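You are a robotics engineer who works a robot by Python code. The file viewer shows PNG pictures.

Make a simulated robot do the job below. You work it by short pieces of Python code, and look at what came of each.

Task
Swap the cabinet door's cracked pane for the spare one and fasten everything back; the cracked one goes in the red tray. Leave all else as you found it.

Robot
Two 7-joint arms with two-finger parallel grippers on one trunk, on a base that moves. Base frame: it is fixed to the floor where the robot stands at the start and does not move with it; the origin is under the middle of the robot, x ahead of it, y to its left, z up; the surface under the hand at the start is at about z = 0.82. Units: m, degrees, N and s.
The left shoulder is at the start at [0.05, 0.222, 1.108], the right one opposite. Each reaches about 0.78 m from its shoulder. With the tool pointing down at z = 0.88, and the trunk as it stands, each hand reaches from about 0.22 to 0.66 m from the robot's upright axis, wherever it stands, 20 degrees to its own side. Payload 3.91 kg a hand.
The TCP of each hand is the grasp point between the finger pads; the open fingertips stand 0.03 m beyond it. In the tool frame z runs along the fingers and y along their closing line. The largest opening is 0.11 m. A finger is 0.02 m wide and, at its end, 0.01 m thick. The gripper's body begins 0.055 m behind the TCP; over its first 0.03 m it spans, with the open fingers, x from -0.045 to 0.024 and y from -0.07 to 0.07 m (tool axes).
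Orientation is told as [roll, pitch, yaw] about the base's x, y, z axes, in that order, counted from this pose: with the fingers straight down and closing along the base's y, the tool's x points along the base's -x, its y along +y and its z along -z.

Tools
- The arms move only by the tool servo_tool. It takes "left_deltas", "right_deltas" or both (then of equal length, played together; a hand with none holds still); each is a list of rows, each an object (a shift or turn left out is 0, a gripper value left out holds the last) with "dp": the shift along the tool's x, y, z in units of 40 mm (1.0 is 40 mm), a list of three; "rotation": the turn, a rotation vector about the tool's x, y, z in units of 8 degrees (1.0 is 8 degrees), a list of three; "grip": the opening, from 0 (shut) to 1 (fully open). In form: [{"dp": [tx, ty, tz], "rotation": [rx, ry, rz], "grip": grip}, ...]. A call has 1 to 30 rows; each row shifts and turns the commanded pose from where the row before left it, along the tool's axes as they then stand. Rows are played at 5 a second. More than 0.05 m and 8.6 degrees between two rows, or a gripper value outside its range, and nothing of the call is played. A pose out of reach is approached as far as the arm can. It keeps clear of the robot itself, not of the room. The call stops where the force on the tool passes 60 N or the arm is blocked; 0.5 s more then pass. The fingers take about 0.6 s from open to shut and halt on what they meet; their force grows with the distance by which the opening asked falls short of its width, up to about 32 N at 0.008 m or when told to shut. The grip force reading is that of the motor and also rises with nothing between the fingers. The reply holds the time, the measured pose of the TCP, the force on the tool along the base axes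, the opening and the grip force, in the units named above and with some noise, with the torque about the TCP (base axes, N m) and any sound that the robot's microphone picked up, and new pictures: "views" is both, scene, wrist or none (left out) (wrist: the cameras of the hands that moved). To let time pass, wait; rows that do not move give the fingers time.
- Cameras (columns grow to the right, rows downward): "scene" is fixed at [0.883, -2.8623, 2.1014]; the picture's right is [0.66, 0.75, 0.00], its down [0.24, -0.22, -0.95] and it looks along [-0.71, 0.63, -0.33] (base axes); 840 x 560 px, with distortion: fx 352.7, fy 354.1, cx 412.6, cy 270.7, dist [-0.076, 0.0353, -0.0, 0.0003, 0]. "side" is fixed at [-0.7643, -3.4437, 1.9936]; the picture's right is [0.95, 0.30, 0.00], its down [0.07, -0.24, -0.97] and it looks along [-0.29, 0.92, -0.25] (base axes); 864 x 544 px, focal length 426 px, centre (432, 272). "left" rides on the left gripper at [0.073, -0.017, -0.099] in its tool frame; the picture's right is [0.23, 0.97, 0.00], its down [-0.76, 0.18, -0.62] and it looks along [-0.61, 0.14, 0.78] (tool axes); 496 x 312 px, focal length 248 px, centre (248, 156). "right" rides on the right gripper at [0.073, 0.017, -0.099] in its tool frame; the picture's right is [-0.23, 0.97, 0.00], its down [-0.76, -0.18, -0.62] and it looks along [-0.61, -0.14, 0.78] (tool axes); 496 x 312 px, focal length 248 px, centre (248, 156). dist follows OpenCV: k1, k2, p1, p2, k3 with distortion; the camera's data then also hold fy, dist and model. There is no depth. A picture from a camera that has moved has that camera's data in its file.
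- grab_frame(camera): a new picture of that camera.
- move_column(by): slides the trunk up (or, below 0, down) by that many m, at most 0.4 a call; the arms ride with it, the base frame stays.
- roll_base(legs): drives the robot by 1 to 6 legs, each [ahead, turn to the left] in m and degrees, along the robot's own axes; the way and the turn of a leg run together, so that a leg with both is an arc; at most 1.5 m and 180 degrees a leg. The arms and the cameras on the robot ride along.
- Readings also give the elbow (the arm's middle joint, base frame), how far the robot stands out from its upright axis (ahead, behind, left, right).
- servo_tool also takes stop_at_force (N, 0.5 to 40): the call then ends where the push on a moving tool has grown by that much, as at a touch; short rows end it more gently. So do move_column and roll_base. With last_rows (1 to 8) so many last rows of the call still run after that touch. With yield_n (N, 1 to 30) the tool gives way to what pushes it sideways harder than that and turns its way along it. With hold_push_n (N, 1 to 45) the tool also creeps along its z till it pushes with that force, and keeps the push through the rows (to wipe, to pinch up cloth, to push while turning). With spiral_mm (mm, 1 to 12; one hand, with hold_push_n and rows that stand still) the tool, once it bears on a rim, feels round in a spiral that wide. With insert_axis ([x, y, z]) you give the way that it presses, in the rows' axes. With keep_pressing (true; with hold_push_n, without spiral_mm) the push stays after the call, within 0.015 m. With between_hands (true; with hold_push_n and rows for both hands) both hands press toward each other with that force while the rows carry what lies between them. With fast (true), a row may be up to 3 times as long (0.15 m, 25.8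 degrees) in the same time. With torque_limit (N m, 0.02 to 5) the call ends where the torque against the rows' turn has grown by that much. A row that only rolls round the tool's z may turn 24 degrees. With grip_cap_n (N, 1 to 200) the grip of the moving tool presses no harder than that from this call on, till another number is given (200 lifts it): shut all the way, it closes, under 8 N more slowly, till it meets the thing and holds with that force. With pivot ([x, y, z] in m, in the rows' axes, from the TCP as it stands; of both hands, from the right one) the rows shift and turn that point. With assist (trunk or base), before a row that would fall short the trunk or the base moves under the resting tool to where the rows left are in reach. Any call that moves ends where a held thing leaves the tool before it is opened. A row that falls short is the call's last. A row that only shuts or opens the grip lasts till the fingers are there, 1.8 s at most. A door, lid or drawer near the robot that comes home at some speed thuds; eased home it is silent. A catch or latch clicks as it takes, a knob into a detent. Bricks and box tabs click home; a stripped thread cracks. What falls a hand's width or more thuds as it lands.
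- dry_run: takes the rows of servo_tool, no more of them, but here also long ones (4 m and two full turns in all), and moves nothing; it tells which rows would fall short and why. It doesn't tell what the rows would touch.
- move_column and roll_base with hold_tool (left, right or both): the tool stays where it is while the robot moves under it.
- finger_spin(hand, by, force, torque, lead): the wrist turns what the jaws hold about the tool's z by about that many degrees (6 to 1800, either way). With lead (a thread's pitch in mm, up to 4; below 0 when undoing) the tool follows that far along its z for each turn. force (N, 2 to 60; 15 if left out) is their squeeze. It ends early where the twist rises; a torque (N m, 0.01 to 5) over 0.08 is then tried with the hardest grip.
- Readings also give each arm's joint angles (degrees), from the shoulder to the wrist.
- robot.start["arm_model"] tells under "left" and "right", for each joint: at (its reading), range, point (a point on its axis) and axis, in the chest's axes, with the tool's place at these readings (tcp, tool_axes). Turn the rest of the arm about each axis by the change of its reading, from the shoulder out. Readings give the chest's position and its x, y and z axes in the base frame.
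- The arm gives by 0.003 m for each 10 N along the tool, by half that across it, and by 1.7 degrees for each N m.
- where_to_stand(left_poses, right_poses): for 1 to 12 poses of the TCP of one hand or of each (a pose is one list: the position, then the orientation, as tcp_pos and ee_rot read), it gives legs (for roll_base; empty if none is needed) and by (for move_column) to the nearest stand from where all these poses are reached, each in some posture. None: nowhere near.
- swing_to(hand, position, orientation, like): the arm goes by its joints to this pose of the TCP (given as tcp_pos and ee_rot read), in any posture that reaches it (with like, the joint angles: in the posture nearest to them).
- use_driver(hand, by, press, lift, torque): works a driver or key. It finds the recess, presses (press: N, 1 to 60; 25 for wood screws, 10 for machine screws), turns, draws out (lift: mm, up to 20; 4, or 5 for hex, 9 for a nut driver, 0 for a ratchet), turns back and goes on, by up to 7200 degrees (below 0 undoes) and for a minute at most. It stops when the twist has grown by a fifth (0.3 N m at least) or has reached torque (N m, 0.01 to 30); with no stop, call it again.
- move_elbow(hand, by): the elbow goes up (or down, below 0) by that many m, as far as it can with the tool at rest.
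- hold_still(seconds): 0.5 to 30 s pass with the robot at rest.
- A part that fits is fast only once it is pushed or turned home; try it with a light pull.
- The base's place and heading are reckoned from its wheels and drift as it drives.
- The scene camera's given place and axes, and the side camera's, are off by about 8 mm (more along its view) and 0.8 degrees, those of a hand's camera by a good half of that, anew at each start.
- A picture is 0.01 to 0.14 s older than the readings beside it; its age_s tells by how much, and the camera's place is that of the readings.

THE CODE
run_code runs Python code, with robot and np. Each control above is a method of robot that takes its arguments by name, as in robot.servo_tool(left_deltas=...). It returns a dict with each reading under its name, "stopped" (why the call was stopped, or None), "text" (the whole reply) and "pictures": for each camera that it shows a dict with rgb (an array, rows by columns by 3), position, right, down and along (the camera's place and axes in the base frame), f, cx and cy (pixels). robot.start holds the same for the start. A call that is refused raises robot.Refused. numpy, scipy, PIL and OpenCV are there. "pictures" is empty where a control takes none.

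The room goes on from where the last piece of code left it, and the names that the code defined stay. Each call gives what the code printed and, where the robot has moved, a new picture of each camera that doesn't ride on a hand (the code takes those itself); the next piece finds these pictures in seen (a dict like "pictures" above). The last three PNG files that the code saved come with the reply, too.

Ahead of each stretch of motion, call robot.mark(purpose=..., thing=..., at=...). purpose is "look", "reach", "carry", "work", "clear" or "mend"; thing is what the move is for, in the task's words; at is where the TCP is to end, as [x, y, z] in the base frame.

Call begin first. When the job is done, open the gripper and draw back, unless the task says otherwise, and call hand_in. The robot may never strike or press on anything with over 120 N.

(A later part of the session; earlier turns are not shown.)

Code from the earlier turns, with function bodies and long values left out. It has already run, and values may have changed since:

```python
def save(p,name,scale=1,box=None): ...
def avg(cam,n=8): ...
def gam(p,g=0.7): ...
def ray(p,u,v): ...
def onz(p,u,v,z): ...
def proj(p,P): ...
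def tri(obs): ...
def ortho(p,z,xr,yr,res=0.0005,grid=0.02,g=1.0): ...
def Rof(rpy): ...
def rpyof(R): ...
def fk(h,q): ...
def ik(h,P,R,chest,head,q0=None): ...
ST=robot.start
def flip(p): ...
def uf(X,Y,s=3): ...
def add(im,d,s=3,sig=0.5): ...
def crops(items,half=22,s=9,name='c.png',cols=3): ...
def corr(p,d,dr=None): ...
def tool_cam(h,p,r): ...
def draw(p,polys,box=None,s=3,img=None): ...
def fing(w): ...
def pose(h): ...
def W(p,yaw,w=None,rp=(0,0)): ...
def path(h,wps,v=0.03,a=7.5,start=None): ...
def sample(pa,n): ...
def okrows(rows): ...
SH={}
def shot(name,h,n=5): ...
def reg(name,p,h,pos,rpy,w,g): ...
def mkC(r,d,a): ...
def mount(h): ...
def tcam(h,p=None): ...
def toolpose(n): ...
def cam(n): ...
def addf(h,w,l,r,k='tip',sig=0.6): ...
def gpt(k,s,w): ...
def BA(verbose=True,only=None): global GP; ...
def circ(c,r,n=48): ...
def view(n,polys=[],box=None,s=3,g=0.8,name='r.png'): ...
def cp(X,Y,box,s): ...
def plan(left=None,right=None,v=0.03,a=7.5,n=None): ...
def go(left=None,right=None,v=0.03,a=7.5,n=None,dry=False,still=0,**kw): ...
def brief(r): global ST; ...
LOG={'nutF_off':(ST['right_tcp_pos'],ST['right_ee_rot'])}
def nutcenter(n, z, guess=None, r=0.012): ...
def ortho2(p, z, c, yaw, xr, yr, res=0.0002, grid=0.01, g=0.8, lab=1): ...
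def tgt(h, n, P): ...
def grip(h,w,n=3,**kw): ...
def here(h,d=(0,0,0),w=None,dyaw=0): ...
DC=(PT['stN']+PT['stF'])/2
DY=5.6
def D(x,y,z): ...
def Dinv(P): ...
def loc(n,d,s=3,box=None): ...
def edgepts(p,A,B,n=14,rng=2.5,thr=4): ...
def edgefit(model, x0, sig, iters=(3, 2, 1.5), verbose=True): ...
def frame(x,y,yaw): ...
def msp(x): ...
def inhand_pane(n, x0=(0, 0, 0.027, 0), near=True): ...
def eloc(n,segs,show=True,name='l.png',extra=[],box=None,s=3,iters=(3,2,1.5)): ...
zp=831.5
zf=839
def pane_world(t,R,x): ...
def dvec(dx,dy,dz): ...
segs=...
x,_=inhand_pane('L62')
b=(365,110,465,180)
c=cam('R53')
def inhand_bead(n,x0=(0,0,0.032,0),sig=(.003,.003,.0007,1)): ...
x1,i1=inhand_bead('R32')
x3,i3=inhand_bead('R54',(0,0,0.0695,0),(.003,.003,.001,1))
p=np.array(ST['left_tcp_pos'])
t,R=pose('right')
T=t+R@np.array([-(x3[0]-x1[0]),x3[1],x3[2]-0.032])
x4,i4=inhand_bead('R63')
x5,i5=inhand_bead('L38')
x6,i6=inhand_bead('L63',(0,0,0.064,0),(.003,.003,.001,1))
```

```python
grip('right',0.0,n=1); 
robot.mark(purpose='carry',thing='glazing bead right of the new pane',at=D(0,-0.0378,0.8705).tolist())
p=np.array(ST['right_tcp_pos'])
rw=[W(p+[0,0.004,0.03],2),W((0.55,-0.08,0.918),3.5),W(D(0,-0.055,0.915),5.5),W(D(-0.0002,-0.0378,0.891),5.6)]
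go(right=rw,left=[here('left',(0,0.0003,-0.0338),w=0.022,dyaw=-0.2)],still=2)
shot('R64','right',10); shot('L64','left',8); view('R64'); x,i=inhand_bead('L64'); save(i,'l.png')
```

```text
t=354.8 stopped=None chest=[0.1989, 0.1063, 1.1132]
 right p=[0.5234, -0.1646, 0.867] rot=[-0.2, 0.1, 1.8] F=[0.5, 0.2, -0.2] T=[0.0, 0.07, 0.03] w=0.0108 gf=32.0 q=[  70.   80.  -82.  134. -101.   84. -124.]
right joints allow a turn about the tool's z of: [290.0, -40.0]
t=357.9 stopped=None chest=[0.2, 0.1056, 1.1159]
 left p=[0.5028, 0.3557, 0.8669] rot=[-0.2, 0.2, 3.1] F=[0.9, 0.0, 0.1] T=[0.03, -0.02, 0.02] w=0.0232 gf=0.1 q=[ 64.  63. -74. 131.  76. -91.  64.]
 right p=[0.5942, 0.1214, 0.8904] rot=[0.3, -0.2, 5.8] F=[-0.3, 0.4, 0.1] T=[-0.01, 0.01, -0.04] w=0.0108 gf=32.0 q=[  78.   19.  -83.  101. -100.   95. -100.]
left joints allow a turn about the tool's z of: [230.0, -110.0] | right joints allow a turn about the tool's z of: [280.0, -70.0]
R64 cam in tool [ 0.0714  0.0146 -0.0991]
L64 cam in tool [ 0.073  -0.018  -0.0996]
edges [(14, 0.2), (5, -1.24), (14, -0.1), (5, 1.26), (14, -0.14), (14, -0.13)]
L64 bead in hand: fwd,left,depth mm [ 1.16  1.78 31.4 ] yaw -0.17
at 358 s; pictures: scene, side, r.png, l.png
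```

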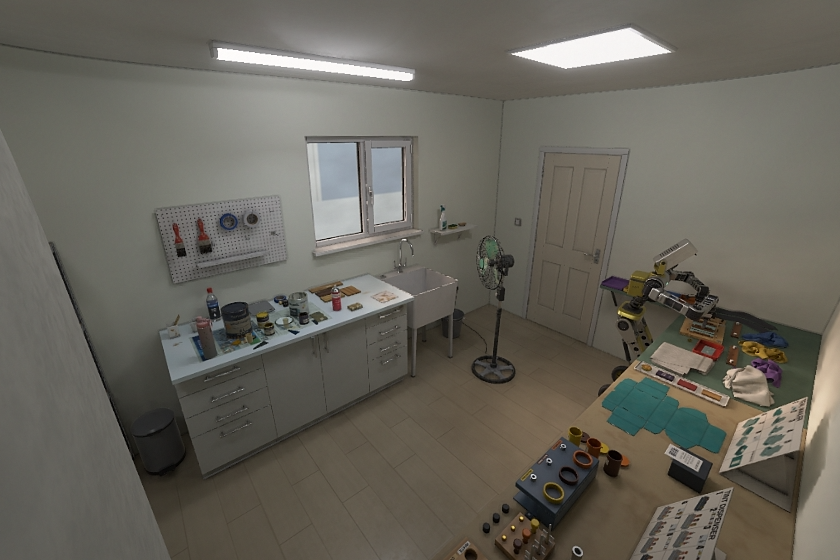

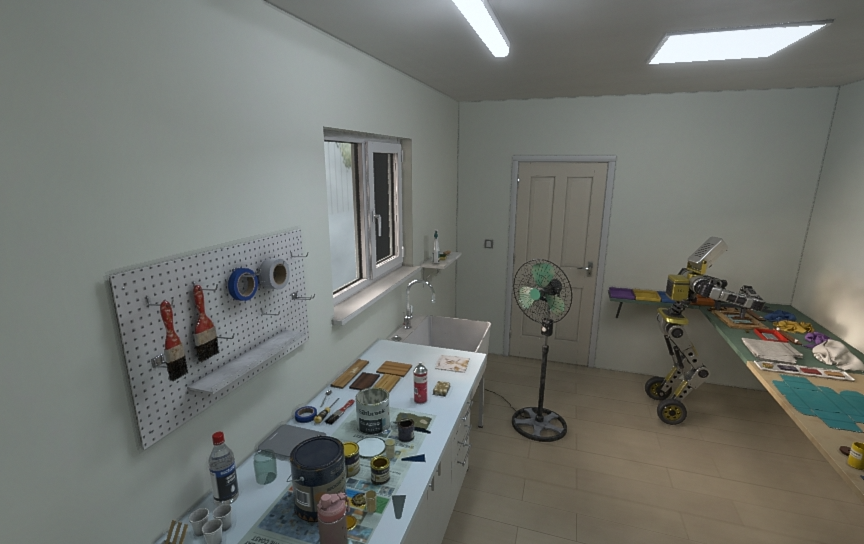

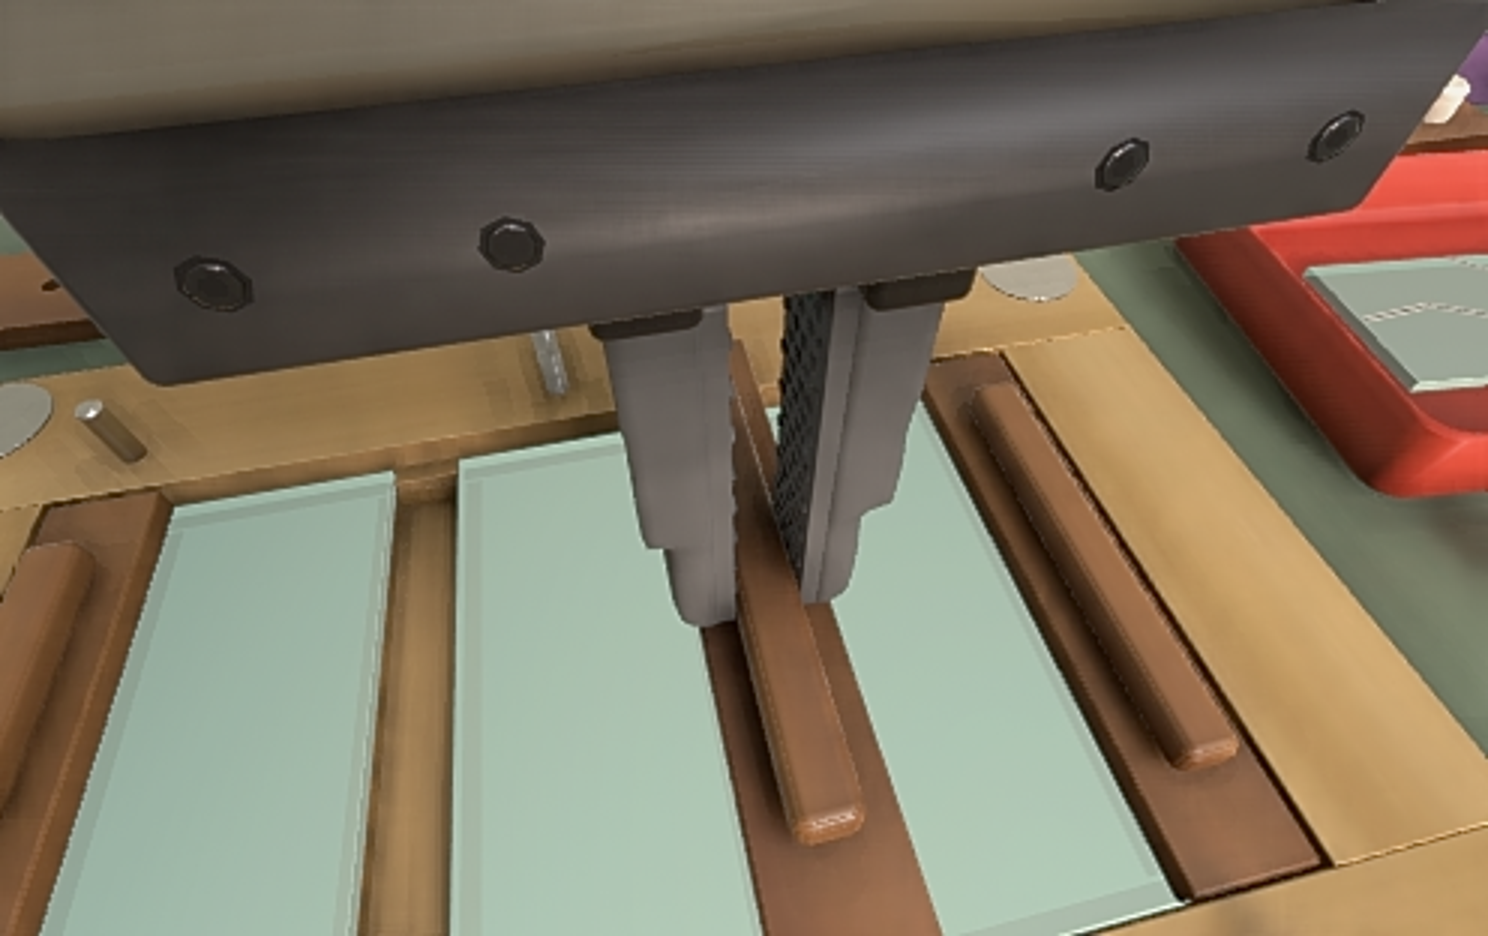

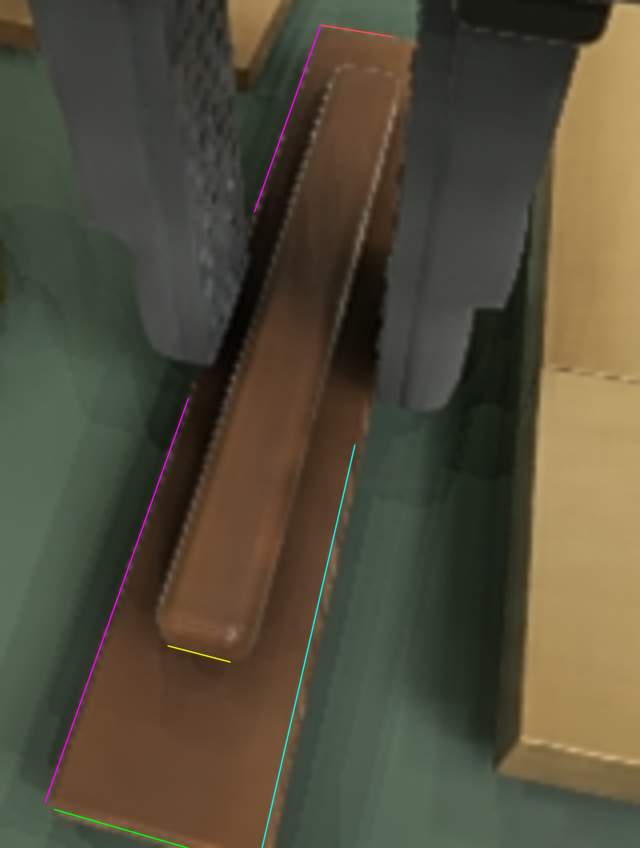

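```python
segR=[((69.2,52,zp),(69.2,98,zp)),((-20,101.3,zp),(60,101.3,zp)),((-60,-101.3,zp),(60,-101.3,zp)),((-69.2,-78,zp),(-69.2,-98,zp)),((-60,-170,zf),(70,-170,zf)),((69.2,3,zp),(69.2,22,zp)),((-70.1,-104,zf),(-70.1,-126,zf))]
eloc('R31',segR,name='a.png',s=2); eloc('R64',segR,s=2,name='r.png')
for n in('R31','R64'): 
    x,_=inhand_bead(n,sig=(.003,.003,.0001,1))
```

```text
edges [(14, 0.01), (10, 0.16), (14, -0.21), (14, 0.25), (12, 0.0), (14, 0.32), (14, -0.2)]
R31 dev mm [ 0.5 -0.9  0.4] door [  0.2 -38.2 869.8] rpy [-0.03 -0.05  5.62]
edges [(14, -0.03), (14, 0.11), (14, -0.19), (6, 0.27), (14, -0.02), (14, 0.27), (14, -0.05)]
R64 dev mm [ 1.3 -0.5  0.5] door [ -0.1 -38.  890.9] rpy [ 0.2  -0.28  5.64]
edges [(13, -0.26), (12, 1.37), (14, 0.02)]
R31 bead in hand: fwd,left,depth mm [ 0.42  0.18 31.92] yaw 0.13
edges [(13, -0.23), (11, 1.3), (14, 0.02)]
R64 bead in hand: fwd,left,depth mm [ 0.01  0.15 31.93] yaw 0.45
at 358 s; pictures: a.png, r.png
```

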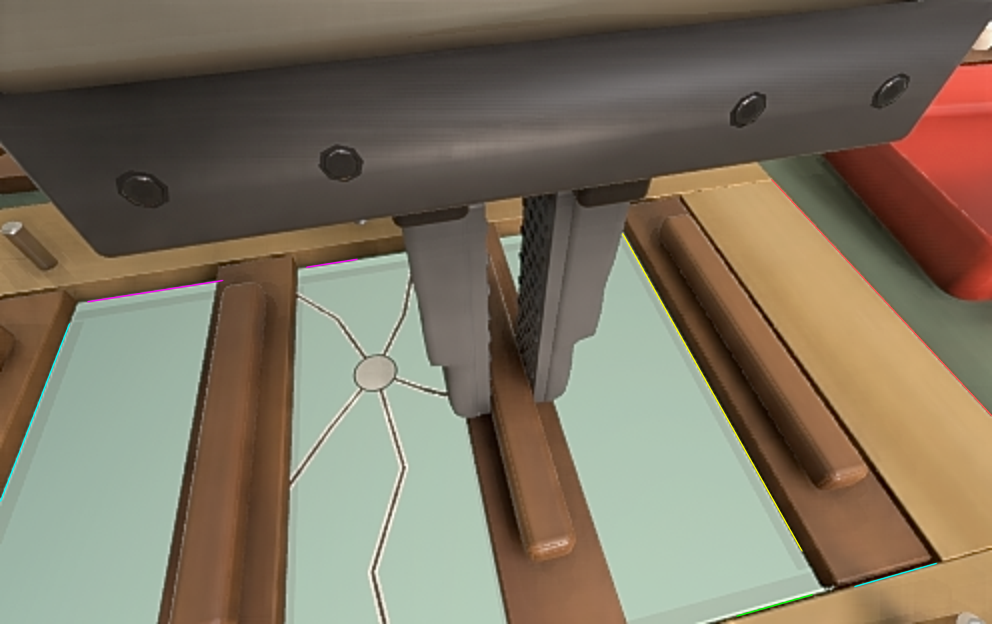

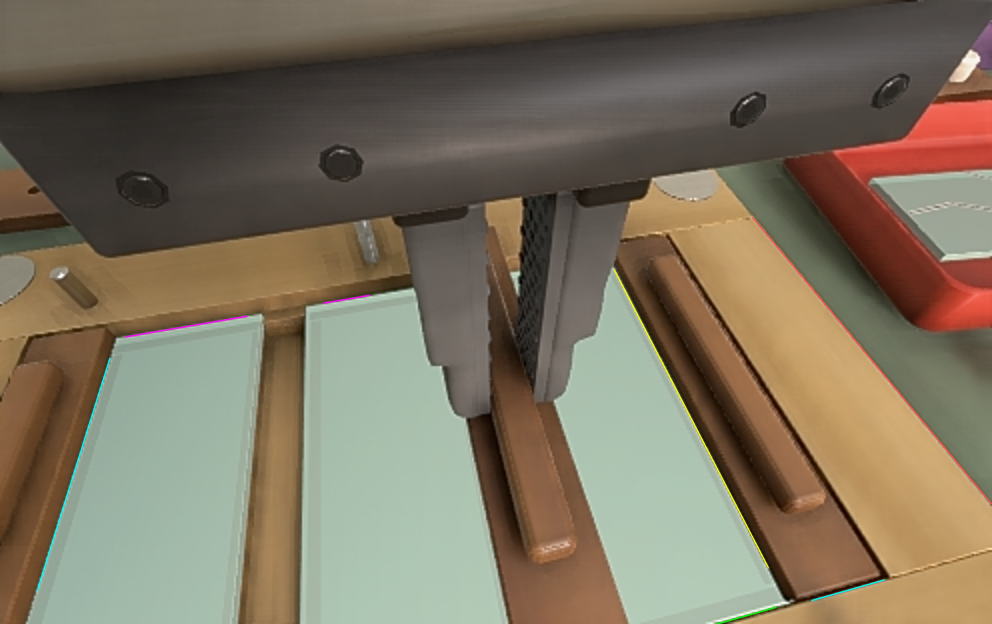

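```python
go(right=[here('right',dvec(0.6,-0.1,-8.5),dyaw=-0.25)],n=4,still=1); shot('R65','right',8)
eloc('R65',segR,show=False); d=Dinv(toolpose('R65')[0]); e=np.array([0.6,-38.15])-d[:2]; print(e)
if np.abs(e).max()<0.9:
    go(right=[here('right',dvec(e[0]*.7,e[1]*.7,-15))],v=0.002,stop_at_force=3)
shot('R66','right',8); eloc('R66',segR,name='r.png'); x,_=inhand_bead('R66',sig=(.003,.003,.0001,1))
```

```text
t=359.1 stopped=None chest=[0.2, 0.1056, 1.1159]
 right p=[0.5963, 0.121, 0.883] rot=[0.1, -0.1, 5.5] F=[-0.4, 0.2, 0.0] T=[0.03, -0.01, 0.02] w=0.0108 gf=32.0 q=[  78.   19.  -84.  101. -101.   94. -100.]
right joints allow a turn about the tool's z of: [280.0, -70.0]
R65 cam in tool [ 0.0727  0.0147 -0.0972]
edges [(14, -0.0), (14, -0.0), (14, -0.13), (8, 0.27), (13, -0.13), (14, 0.31), (14, -0.07)]
R65 dev mm [ 0.2 -0.3 -0.3] door [  0.8 -38.3 882.7] rpy [ 0.15 -0.29  5.13]
[-0.2   0.15]
t=361.7 stopped=stopped in row 9 (right hand): the force on the tool changed by as much as was asked; the commanded pose now lies on the row's line, as far along as the tool got chest=[0.2, 0.1056, 1.1159]
 right p=[0.5967, 0.122, 0.8708] rot=[0.1, 0.0, 5.5] F=[-0.6, -0.4, 0.6] T=[-0.01, 0.07, 0.0] w=0.0108 gf=32.3 q=[  77.   19.  -85.  100. -102.   93. -100.]
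right joints allow a turn about the tool's z of: [280.0, -70.0] | stopped in row 9 (right hand): the force on the tool changed by as much as was asked; the commanded pose now lies on the row's line, as far along as the tool got
R66 cam in tool [ 0.0735  0.0159 -0.0974]
edges [(14, -0.02), (10, 0.15), (14, -0.15), (12, 0.31), (12, -0.1), (14, 0.34), (14, -0.21)]
R66 dev mm [ 0.3 -0.7 -0.9] door [  1.4 -37.7 869.9] rpy [ 0.16 -0.08  5.11]
edges [(13, -0.22), (11, 1.45), (14, 0.01)]
R66 bead in hand: fwd,left,depth mm [ 0.01  0.09 31.93] yaw 0.39
at 362 s; pictures: scene, side, r.png
```

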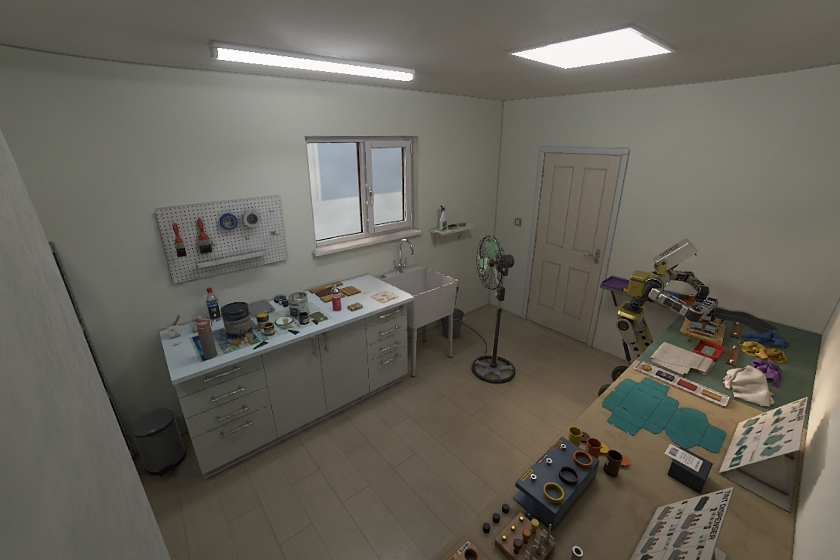

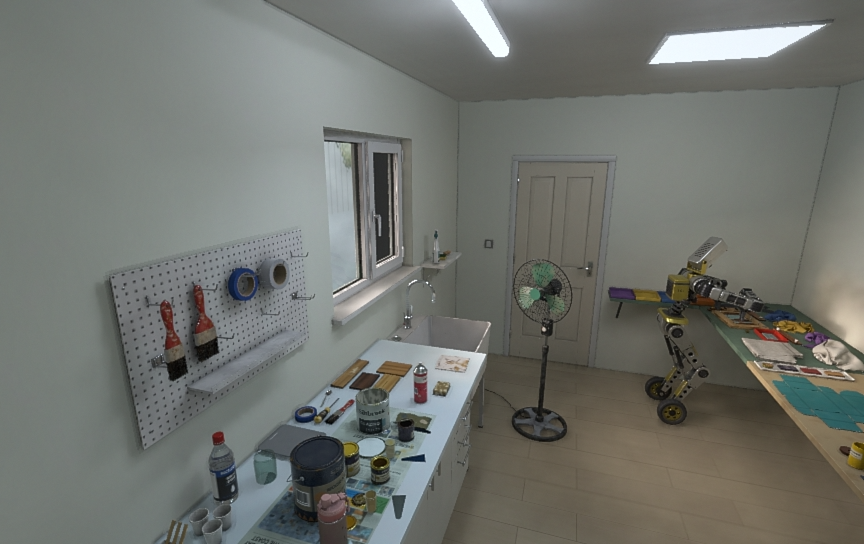

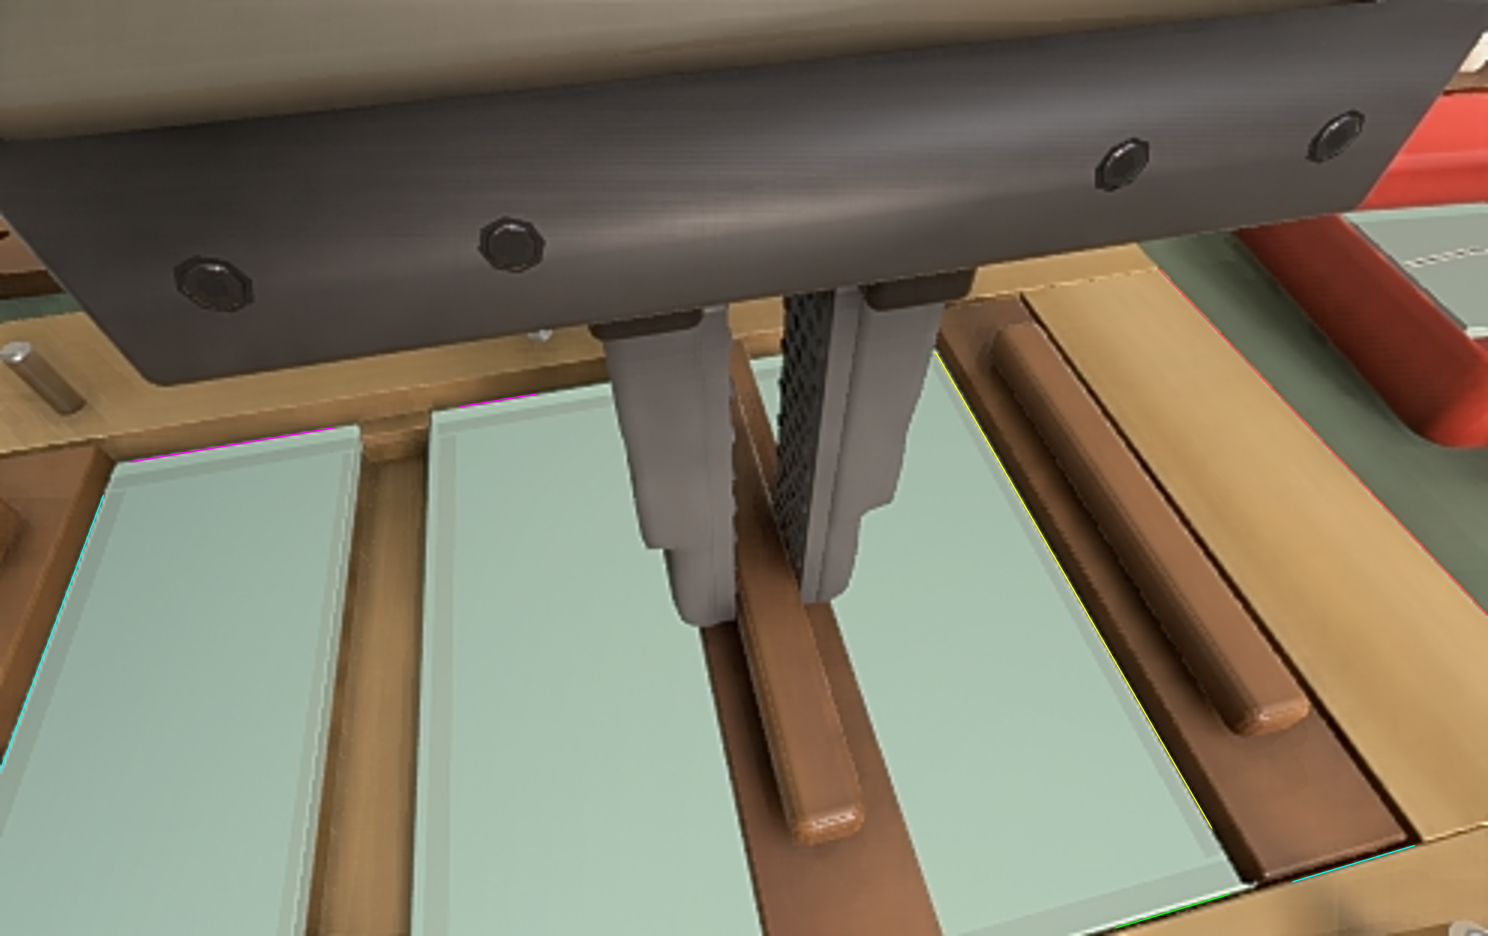

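```python
robot.mark(purpose='clear',thing='glazing bead right of the new pane',at=[0.799,-0.095,0.89])
go(right=[here('right',w=0.022)],left=[here('left',(0.0011,0.0014,0.0003),w=0.018)],n=2); shot('R67','right')
grip('left',0.0,n=1); shot('L67','left',8)
robot.mark(purpose='carry',thing='glazing bead left of the new pane',at=D(0,0.0382,0.8705).tolist())
p=np.array(ST['right_tcp_pos']); q=np.array(ST['left_tcp_pos'])
rw=[W(p+[0,0,0.03],4,0.024),W((0.68,0.0,0.925),-35,0.045),W((0.79,-0.09,0.91),-80,0.056),W((0.799,-0.0951,0.885),-86,0.056)]
lw=[W(q+[0,0,0.035],3.2),W((0.54,0.31,0.92),4),W(D(-0.005,0.055,0.917),5.5),W(D(0,0.0382,0.891),5.6)]
go(left=lw,right=rw,dry=True)
go(left=lw,right=rw,still=2); shot('L68','left',10); shot('R68','right',8)
segL=[((69.2,-52,zp),(69.2,-98,zp)),((-60,101.3,zp),(50,101.3,zp)),((-20,-101.3,zp),(60,-101.3,zp)),((-69.2,78,zp),(-69.2,98,zp)),((-60,170,zf),(70,170,zf)),((69.2,-3,zp),(69.2,-22,zp)),((-70.1,104,zf),(-70.1,126,zf))]
eloc('L37',segL,name='a.png',s=2); eloc('L68',segL,name='l.png')
for n in('L38','L68'): x,_=inhand_bead(n,sig=(.003,.003,.0001,1))
```

```text
t=363.0 stopped=None chest=[0.2, 0.1056, 1.1159]
 left p=[0.5068, 0.3575, 0.8668] rot=[-0.2, 0.2, 3.1] F=[0.0, 0.3, 0.1] T=[0.0, 0.02, -0.04] w=0.0181 gf=0.1 q=[ 64.  63. -74. 130.  77. -91.  64.]
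 right p=[0.5967, 0.122, 0.8707] rot=[0.1, 0.0, 5.5] F=[-0.5, -0.5, -0.2] T=[-0.01, 0.03, 0.03] w=0.0218 gf=0.0 q=[  77.   19.  -85.  100. -102.   93. -100.]
left joints allow a turn about the tool's z of: [230.0, -110.0] | right joints allow a turn about the tool's z of: [280.0, -70.0]
R67 cam in tool [ 0.0734  0.0158 -0.0974]
t=363.9 stopped=None chest=[0.2, 0.1056, 1.1159]
 left p=[0.5068, 0.3576, 0.8667] rot=[-0.1, 0.2, 3.2] F=[0.0, 0.0, 0.0] T=[-0.02, -0.01, -0.02] w=0.0113 gf=12.2 q=[ 64.  63. -74. 130.  77. -91.  64.]
left joints allow a turn about the tool's z of: [230.0, -110.0]
L67 cam in tool [ 0.0759 -0.0192 -0.0997]
16 every row is in reach
t=367.7 stopped=None chest=[0.1992, 0.1064, 1.1061]
 left p=[0.5856, 0.1968, 0.8916] rot=[0.0, -0.2, 5.5] F=[0.4, 0.1, 0.3] T=[-0.01, 0.0, 0.0] w=0.0113 gf=12.2 q=[ 77.  26. -80. 107.  80. -98.  80.]
 right p=[0.7969, -0.0961, 0.885] rot=[0.2, 0.0, -86.0] F=[-0.3, -0.6, -0.2] T=[-0.02, 0.01, 0.02] w=0.0559 gf=0.0 q=[  80.   31.  -77.   58. -101.   92.  -64.]
left joints allow a turn about the tool's z of: [250.0, -90.0] | right joints allow a turn about the tool's z of: [240.0, -100.0]
L68 cam in tool [ 0.0742 -0.0184 -0.1005]
R68 cam in tool [ 0.0718  0.0194 -0.0981]
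edges [(14, -0.0), (14, 0.14), (11, -0.13), (14, -0.23), (13, 0.05), (14, -0.25), (14, 0.1)]
L37 dev mm [ 0.6 -0.5 -1. ] door [  0.3  38.3 870.3] rpy [-0.03 -0.03  5.96]
edges [(14, -0.04), (14, 0.14), (14, -0.07), (14, -0.14), (14, 0.01), (14, -0.14), (14, 0.08)]
L68 dev mm [0.5 0.1 0.2] door [ -2.1  38.5 891.8] rpy [ 0.06 -0.32  5.9 ]
edges [(14, 0.02), (13, -0.01), (14, 0.04), (0, None)]
L38 bead in hand: fwd,left,depth mm [-0.42 -0.61 28.55] yaw -0.16
edges [(14, 0.02), (13, -0.04), (14, 0.06), (0, None)]
L68 bead in hand: fwd,left,depth mm [-1.54 -0.81 28.47] yaw -0.15
at 368 s; pictures: scene, side, a.png, l.png
```

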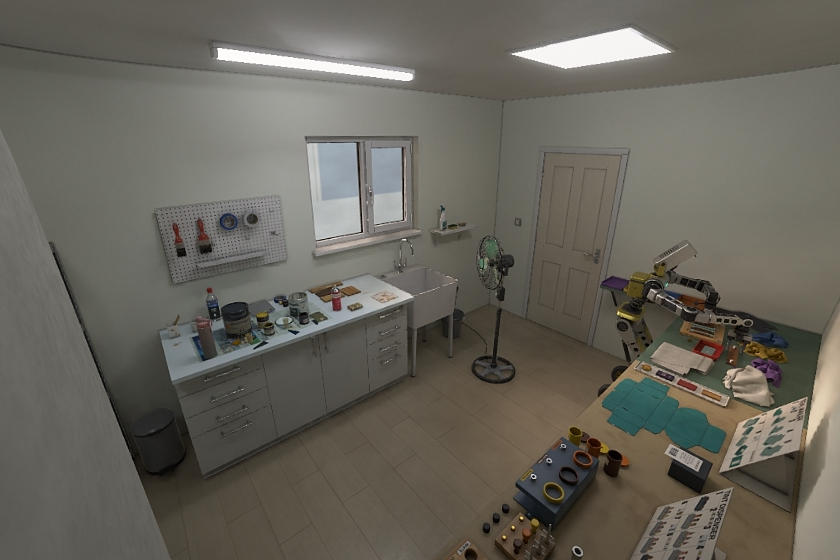

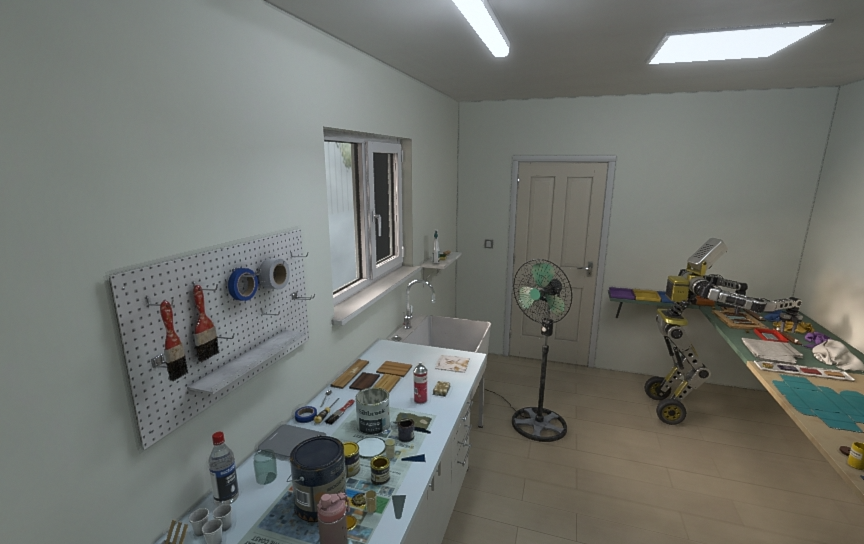

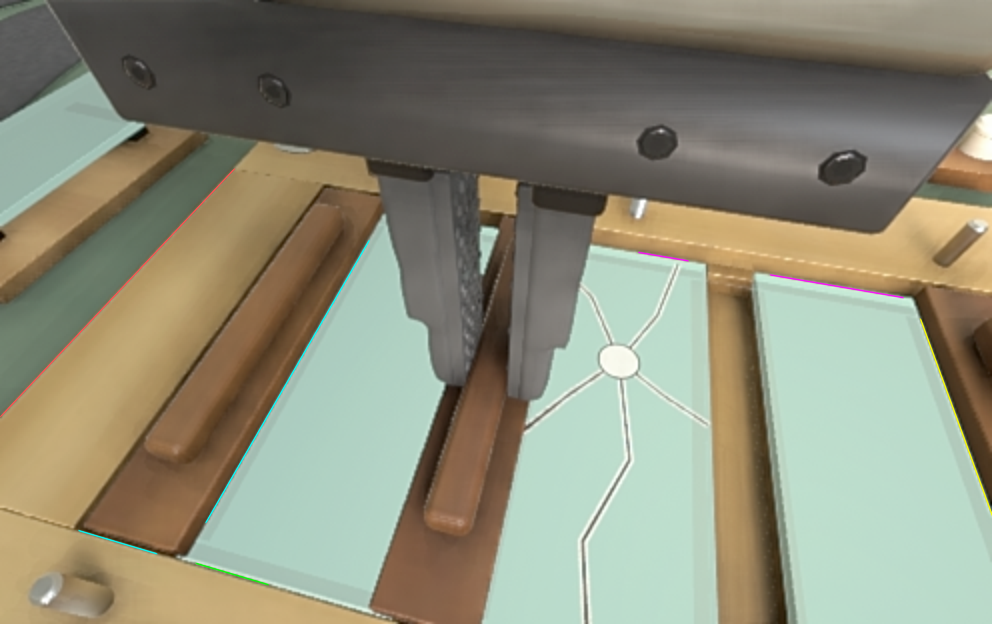

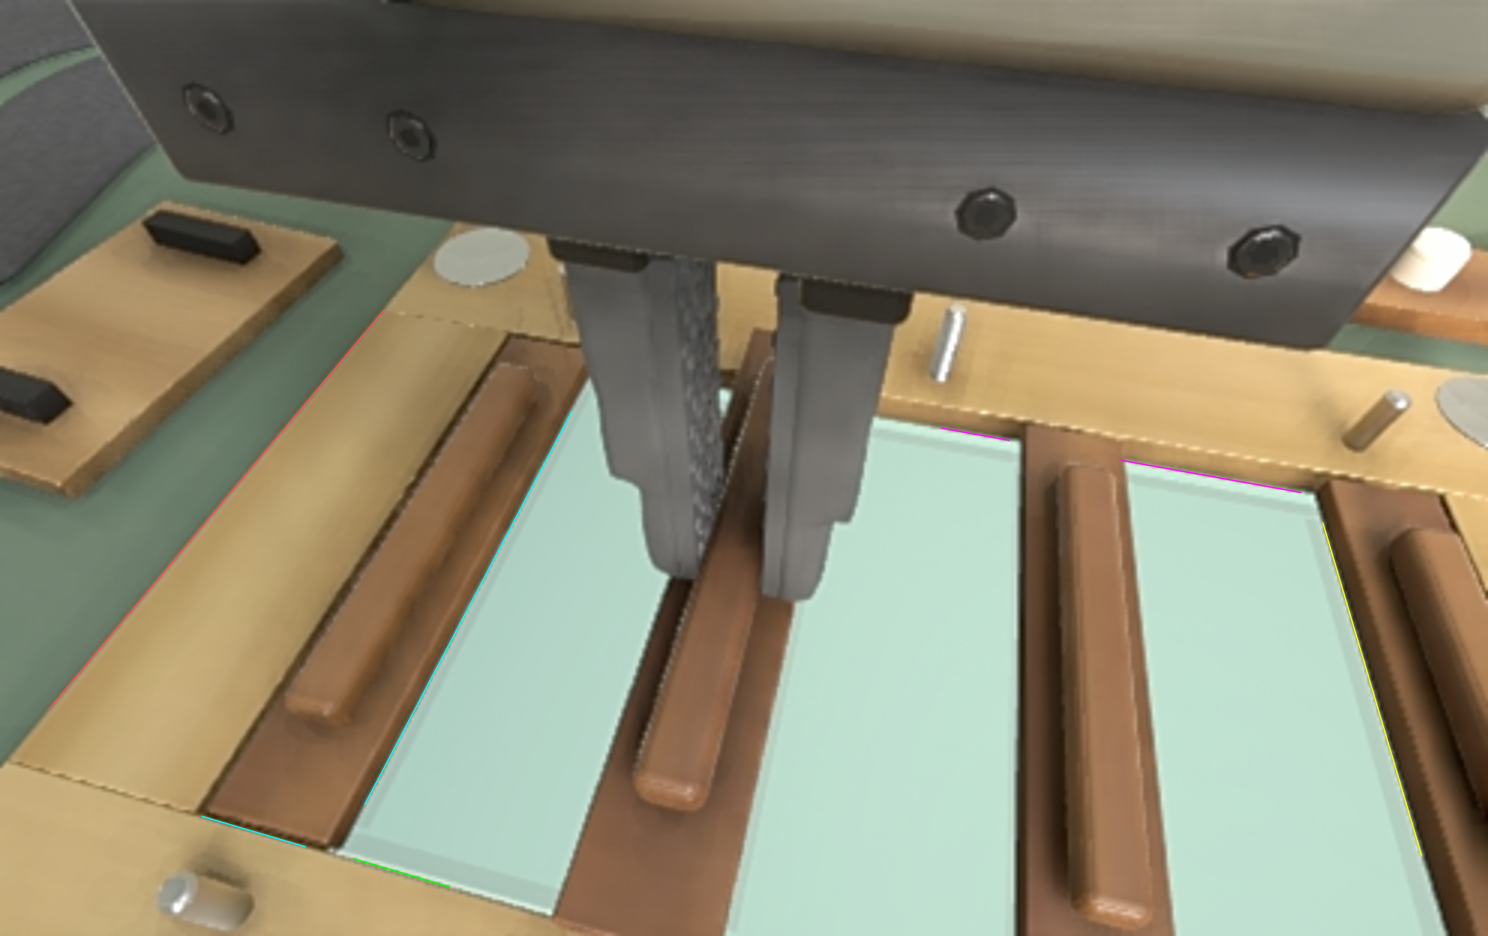

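```python
go(left=[here('left',dvec(3.3,0.2,-8.7))],n=4,still=1); shot('L69','left',8)
eloc('L69',segL,show=False); d=Dinv(toolpose('L69')[0]); e=np.array([1.35,38.7])-d[:2]; print(e)
if np.abs(e).max()<0.8:
    go(left=[here('left',dvec(e[0]*.7,e[1]*.7,-15.5))],v=0.002,stop_at_force=3)
shot('L70','left',8); eloc('L70',segL,name='l.png'); x,_=inhand_bead('L70',sig=(.003,.003,.0001,1))
```

```text
t=368.8 stopped=None chest=[0.1992, 0.1064, 1.1061]
 left p=[0.5889, 0.1976, 0.8835] rot=[0.0, -0.2, 5.5] F=[-0.1, -0.5, 1.0] T=[-0.02, -0.02, -0.05] w=0.0113 gf=12.5 q=[ 76.  26. -81. 106.  79. -97.  79.]
left joints allow a turn about the tool's z of: [250.0, -100.0]
L69 cam in tool [ 0.0754 -0.0194 -0.0994]
edges [(14, -0.06), (14, 0.19), (14, -0.07), (14, -0.2), (14, 0.0), (14, -0.16), (14, 0.12)]
L69 dev mm [ 0.6 -0.5 -0.8] door [  1.3  38.5 882.7] rpy [ 0.03 -0.32  5.91]
[0.05 0.2 ]
t=371.2 stopped=stopped in row 9 (left hand): the force on the tool changed by as much as was asked; the commanded pose now lies on the row's line, as far along as the tool got chest=[0.1992, 0.1064, 1.106]
 left p=[0.5899, 0.1973, 0.8702] rot=[0.0, -0.2, 5.5] F=[-0.8, 0.2, 0.3] T=[0.02, -0.01, -0.01] w=0.0113 gf=12.0 q=[ 75.  26. -81. 106.  77. -96.  79.]
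left joints allow a turn about the tool's z of: [250.0, -100.0] | stopped in row 9 (left hand): the force on the tool changed by as much as was asked; the commanded pose now lies on the row's line, as far along as the tool got
L70 cam in tool [ 0.075 -0.019 -0.099]
edges [(14, -0.03), (14, 0.13), (10, -0.08), (14, -0.22), (13, 0.02), (14, -0.17), (14, 0.15)]
L70 dev mm [-0.1 -0.1 -0.3] door [  1.6  38.5 869.9] rpy [ 0.05 -0.26  5.93]
edges [(14, 0.28), (13, -1.32), (14, 0.03), (0, None)]
L70 bead in hand: fwd,left,depth mm [-0.71 -0.31 31.9 ] yaw -0.51
at 371 s; pictures: scene, side, l.png
```

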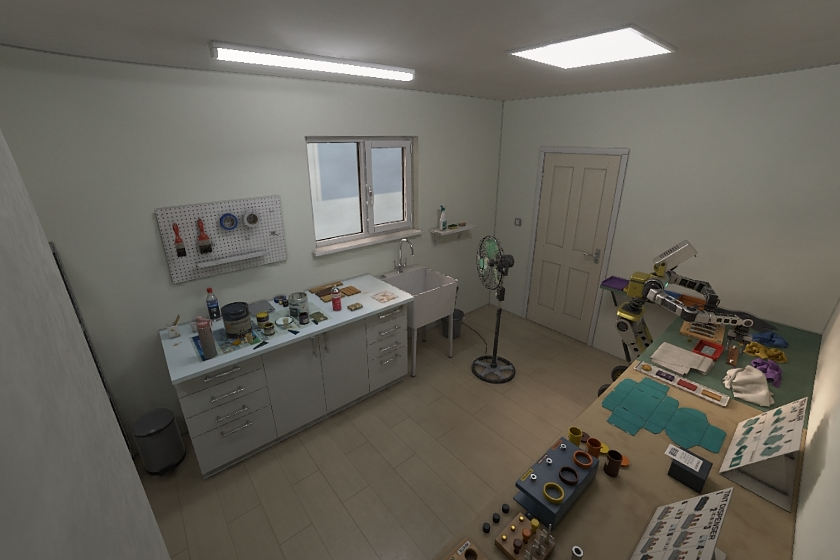

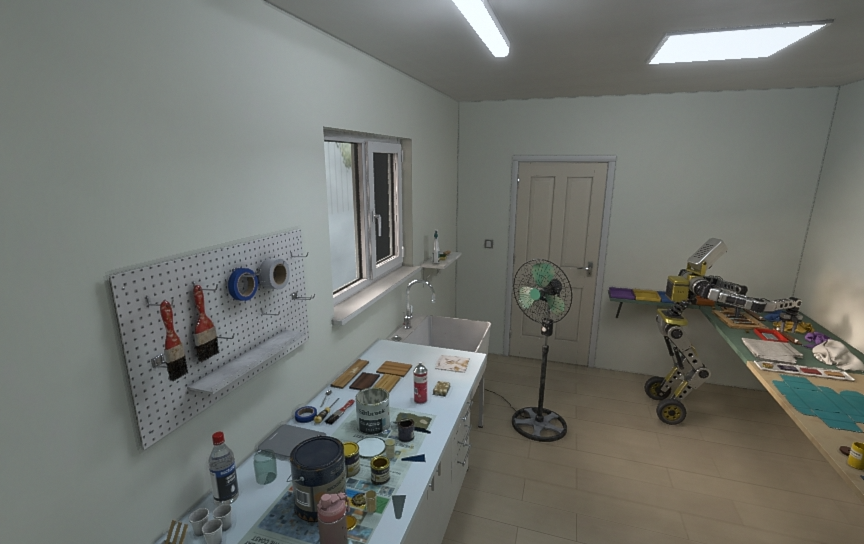

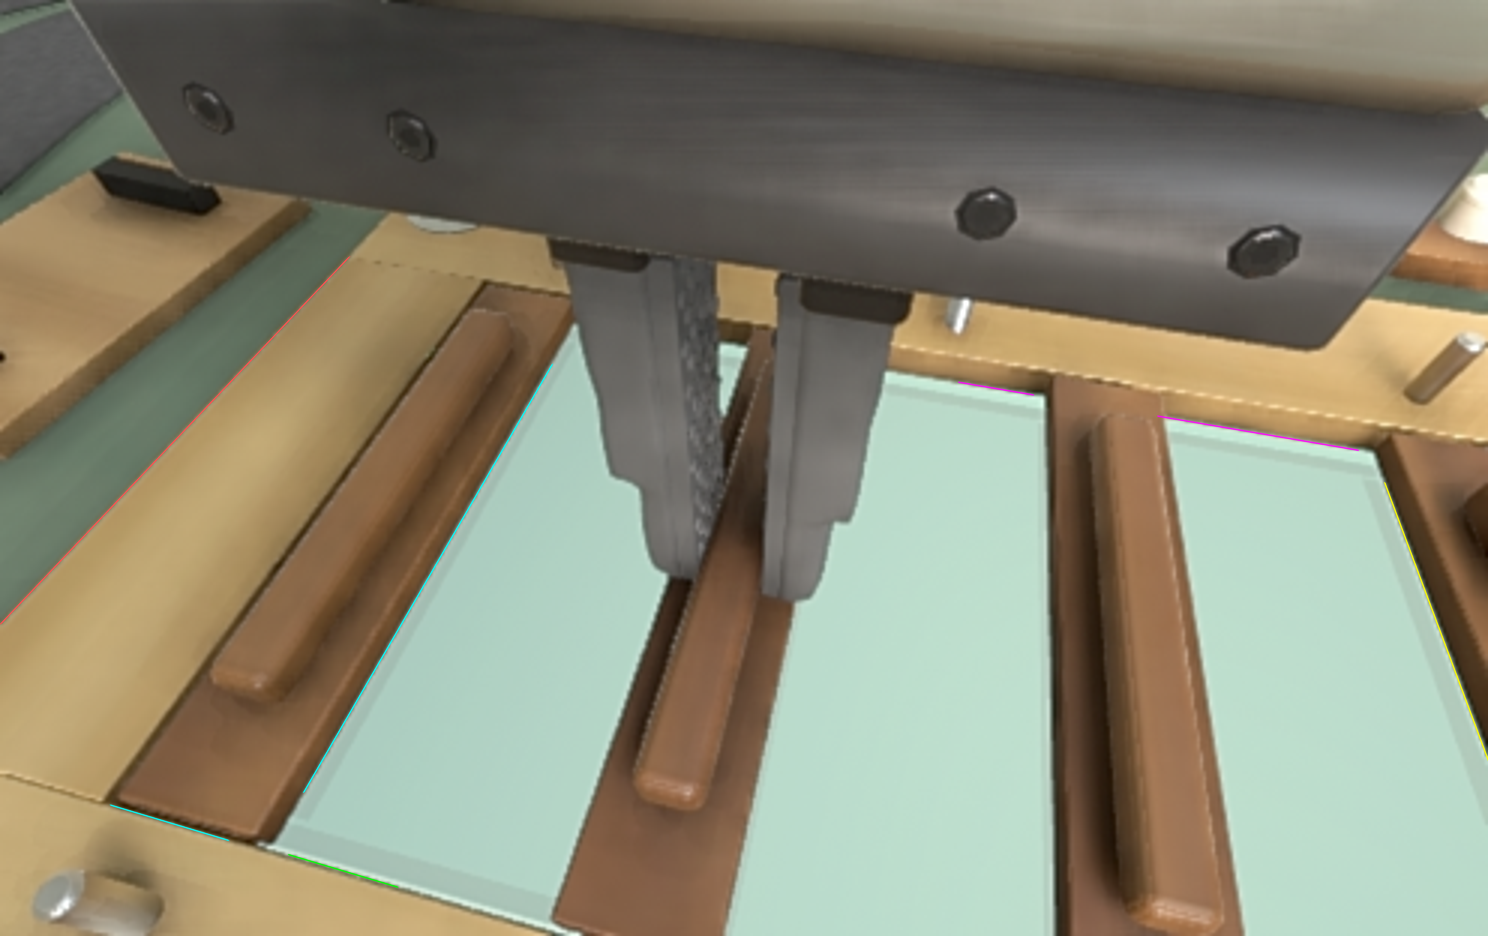

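```python
def inhand_bat(n,x0=(0,0,0.0225,0),sig=(.003,.003,.002,1),rh=0.0035,iters=(5,2,1.5)):
    h=SH[n]['hand']; c=tcam(h,SH[n])
    def m(x):
        F0=frame(x[0],x[1],x[3]); F=lambda u,v,dz=0: F0(u,v,x[2]+dz)*[-1,1,1]; b=0.022
        o=[(c,F(-.07,s*b),F(-.018,s*b)) for s in(1,-1)]+[(c,F(.03,s*b),F(.075,s*b)) for s in((-1,) if h=='right' else (1,))]
        k=np.linspace(0,2*np.pi,13); o+=[(c,F(rh*np.cos(k[i]),rh*np.sin(k[i])),F(rh*np.cos(k[i+1]),rh*np.sin(k[i+1]))) for i in range(12)]
        return o
    x=edgefit(m,list(x0),np.array(sig),iters=iters,verbose=False); print(n,'strip in hand: fwd,left,depth mm',np.round(x[:3]*1e3,2),'yaw',round(x[3],2))
    return x,draw(c,[[A,B] for _,A,B in m(x)],(150,90,350,312),4)
xa,ia=inhand_bat('R20'); xb,ib=inhand_bat('R23'); xc,ic=inhand_bat('R68',(0.001,0.002,0.0575,0)); save(np.hstack([ia,ic]),'a.png')
inhand_bat('L26'); inhand_bat('L28'); print(LOG)
```

```text
R20 strip in hand: fwd,left,depth mm [ 0.13  0.15 21.59] yaw 0.05
R23 strip in hand: fwd,left,depth mm [-0.31  0.52 20.79] yaw 0.12
R68 strip in hand: fwd,left,depth mm [-1.46  1.85 55.48] yaw 0.12
L26 strip in hand: fwd,left,depth mm [ 0.2  -0.06 22.15] yaw -0.55
L28 strip in hand: fwd,left,depth mm [-0.5  -0.26 21.08] yaw -0.53
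{'nutF_off': ([0.6757, 0.1678, 0.8915], [0.5, 0.5, 34.8]), 'nutF_down': ([0.5661, -0.0866, 0.8523], [0.1, -0.5, -19.7]), 'nutN_start': ([0.5109, 0.1517, 0.8823], [-0.1, 0.0, -84.9]), 'nutN_off': ([0.5102, 0.1512, 0.8906], [-0.4, -0.7, 65.3]), 'nutN_down': ([0.4989, 0.421, 0.8521], [-0.1, -0.2, 0.0]), 'batF_grasp': ([0.6753, 0.1675, 0.8713], [0.2, -0.1, -84.5]), 'batF_above': ([0.6733, 0.1659, 0.9089], [0.2, -0.1, -84.5]), 'batF_down': ([0.799, -0.0951, 0.8499], [0.4, -0.1, -86.0]), 'batN_grasp': ([0.5112, 0.1508, 0.8705], [0.1, 0.1, -84.0]), 'batN_above': ([0.5106, 0.1497, 0.9078], [0.1, 0.1, -84.0]), 'batN_down': ([0.7579, 0.3443, 0.8513], [0.0, 0.0, -86.2]), 'b3_grasp': ([0.5954, 0.1216, 0.8694], [0.0, 0.0, 5.9]), 'b3_down': ([0.5227, -0.1641, 0.8683], [0.2, 0.1, 1.9]), 'b2_grasp': ([0.5879, 0.1974, 0.8713], [0.0, 0.1, 5.5]), 'b2_down': ([0.5042, 0.3581, 0.8679], [0.1, 0.1, 3.0]), 'cr_grasp': ([0.592, 0.1588, 0.8599], [0.2, 0.1, 5.5])}
at 371 s; pictures: a.png
```

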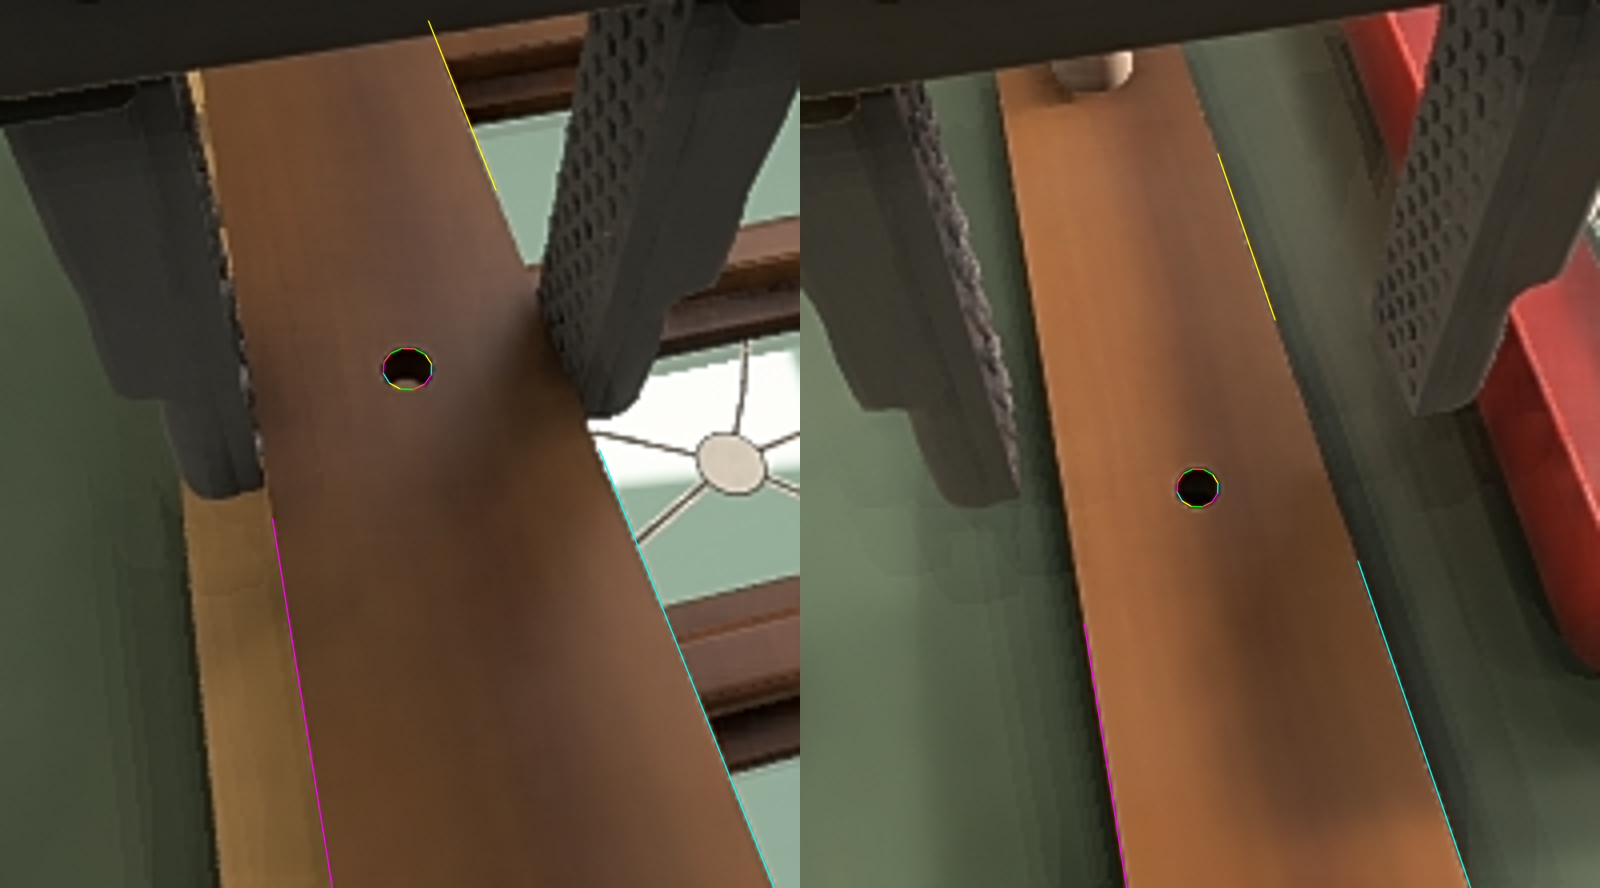

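```python
def toolvec(h,fwd,left,down): t,R=pose(h); return R@np.array([-fwd,left,down])/1e3
robot.mark(purpose='clear',thing='glazing bead left of the new pane',at=[0.7579,0.3443,0.885])
go(left=[here('left',w=0.022)],n=1,grip_cap_n=200); shot('L71','left')
robot.mark(purpose='reach',thing='far retaining strip',at=[0.799,-0.095,0.85])
q=np.array(ST['left_tcp_pos'])
lw=[W(q+[0,0,0.032],4,0.024),W((0.67,0.28,0.925),-40,0.045),W((0.75,0.34,0.91),-81,0.056),W((0.7579,0.3443,0.885),-86.5,0.056)]
v=toolvec('right',-0.8,1.7,0); v[2]=-0.028
go(left=lw,right=[here('right',v,w=0.052)],still=1); shot('R72','right',8); shot('L72','left',8)
x,i=inhand_bat('R72',(0,0,0.029,0),(.003,.003,.0008,1)); x2,i2=inhand_bat('L72',(0,0,0.057,0),(.003,.003,.001,1)); save(np.hstack([i,i2]),'a.png')
```

```text
t=371.8 stopped=None chest=[0.1992, 0.1064, 1.1061]
 left p=[0.5898, 0.1973, 0.8701] rot=[0.0, -0.2, 5.5] F=[-0.6, 0.2, 0.2] T=[-0.04, 0.03, -0.01] w=0.0222 gf=0.0 q=[ 75.  26. -81. 106.  77. -95.  79.]
left joints allow a turn about the tool's z of: [250.0, -100.0]
L71 cam in tool [ 0.075 -0.019 -0.099]
t=375.6 stopped=None chest=[0.1988, 0.1055, 1.1017]
 left p=[0.7577, 0.3439, 0.8818] rot=[-0.3, 0.0, -86.5] F=[1.0, -0.1, -0.5] T=[-0.04, 0.02, 0.0] w=0.0553 gf=0.0 q=[ 83.  26. -81.  59.  82. -92. -58.]
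 right p=[0.799, -0.0951, 0.8567] rot=[0.1, 0.1, -85.9] F=[0.7, -0.4, 1.0] T=[-0.01, -0.02, -0.02] w=0.0523 gf=0.0 q=[  78.   30.  -78.   56. -102.   90.  -64.]
left joints allow a turn about the tool's z of: [110.0, -230.0] | right joints allow a turn about the tool's z of: [240.0, -100.0]
R72 cam in tool [ 0.0716  0.0178 -0.0978]
L72 cam in tool [ 0.073  -0.0194 -0.1   ]
R72 strip in hand: fwd,left,depth mm [ 0.11  0.76 27.82] yaw 0.03
L72 strip in hand: fwd,left,depth mm [-0.92  0.64 53.14] yaw -0.32
at 376 s; pictures: scene, side, a.png
```

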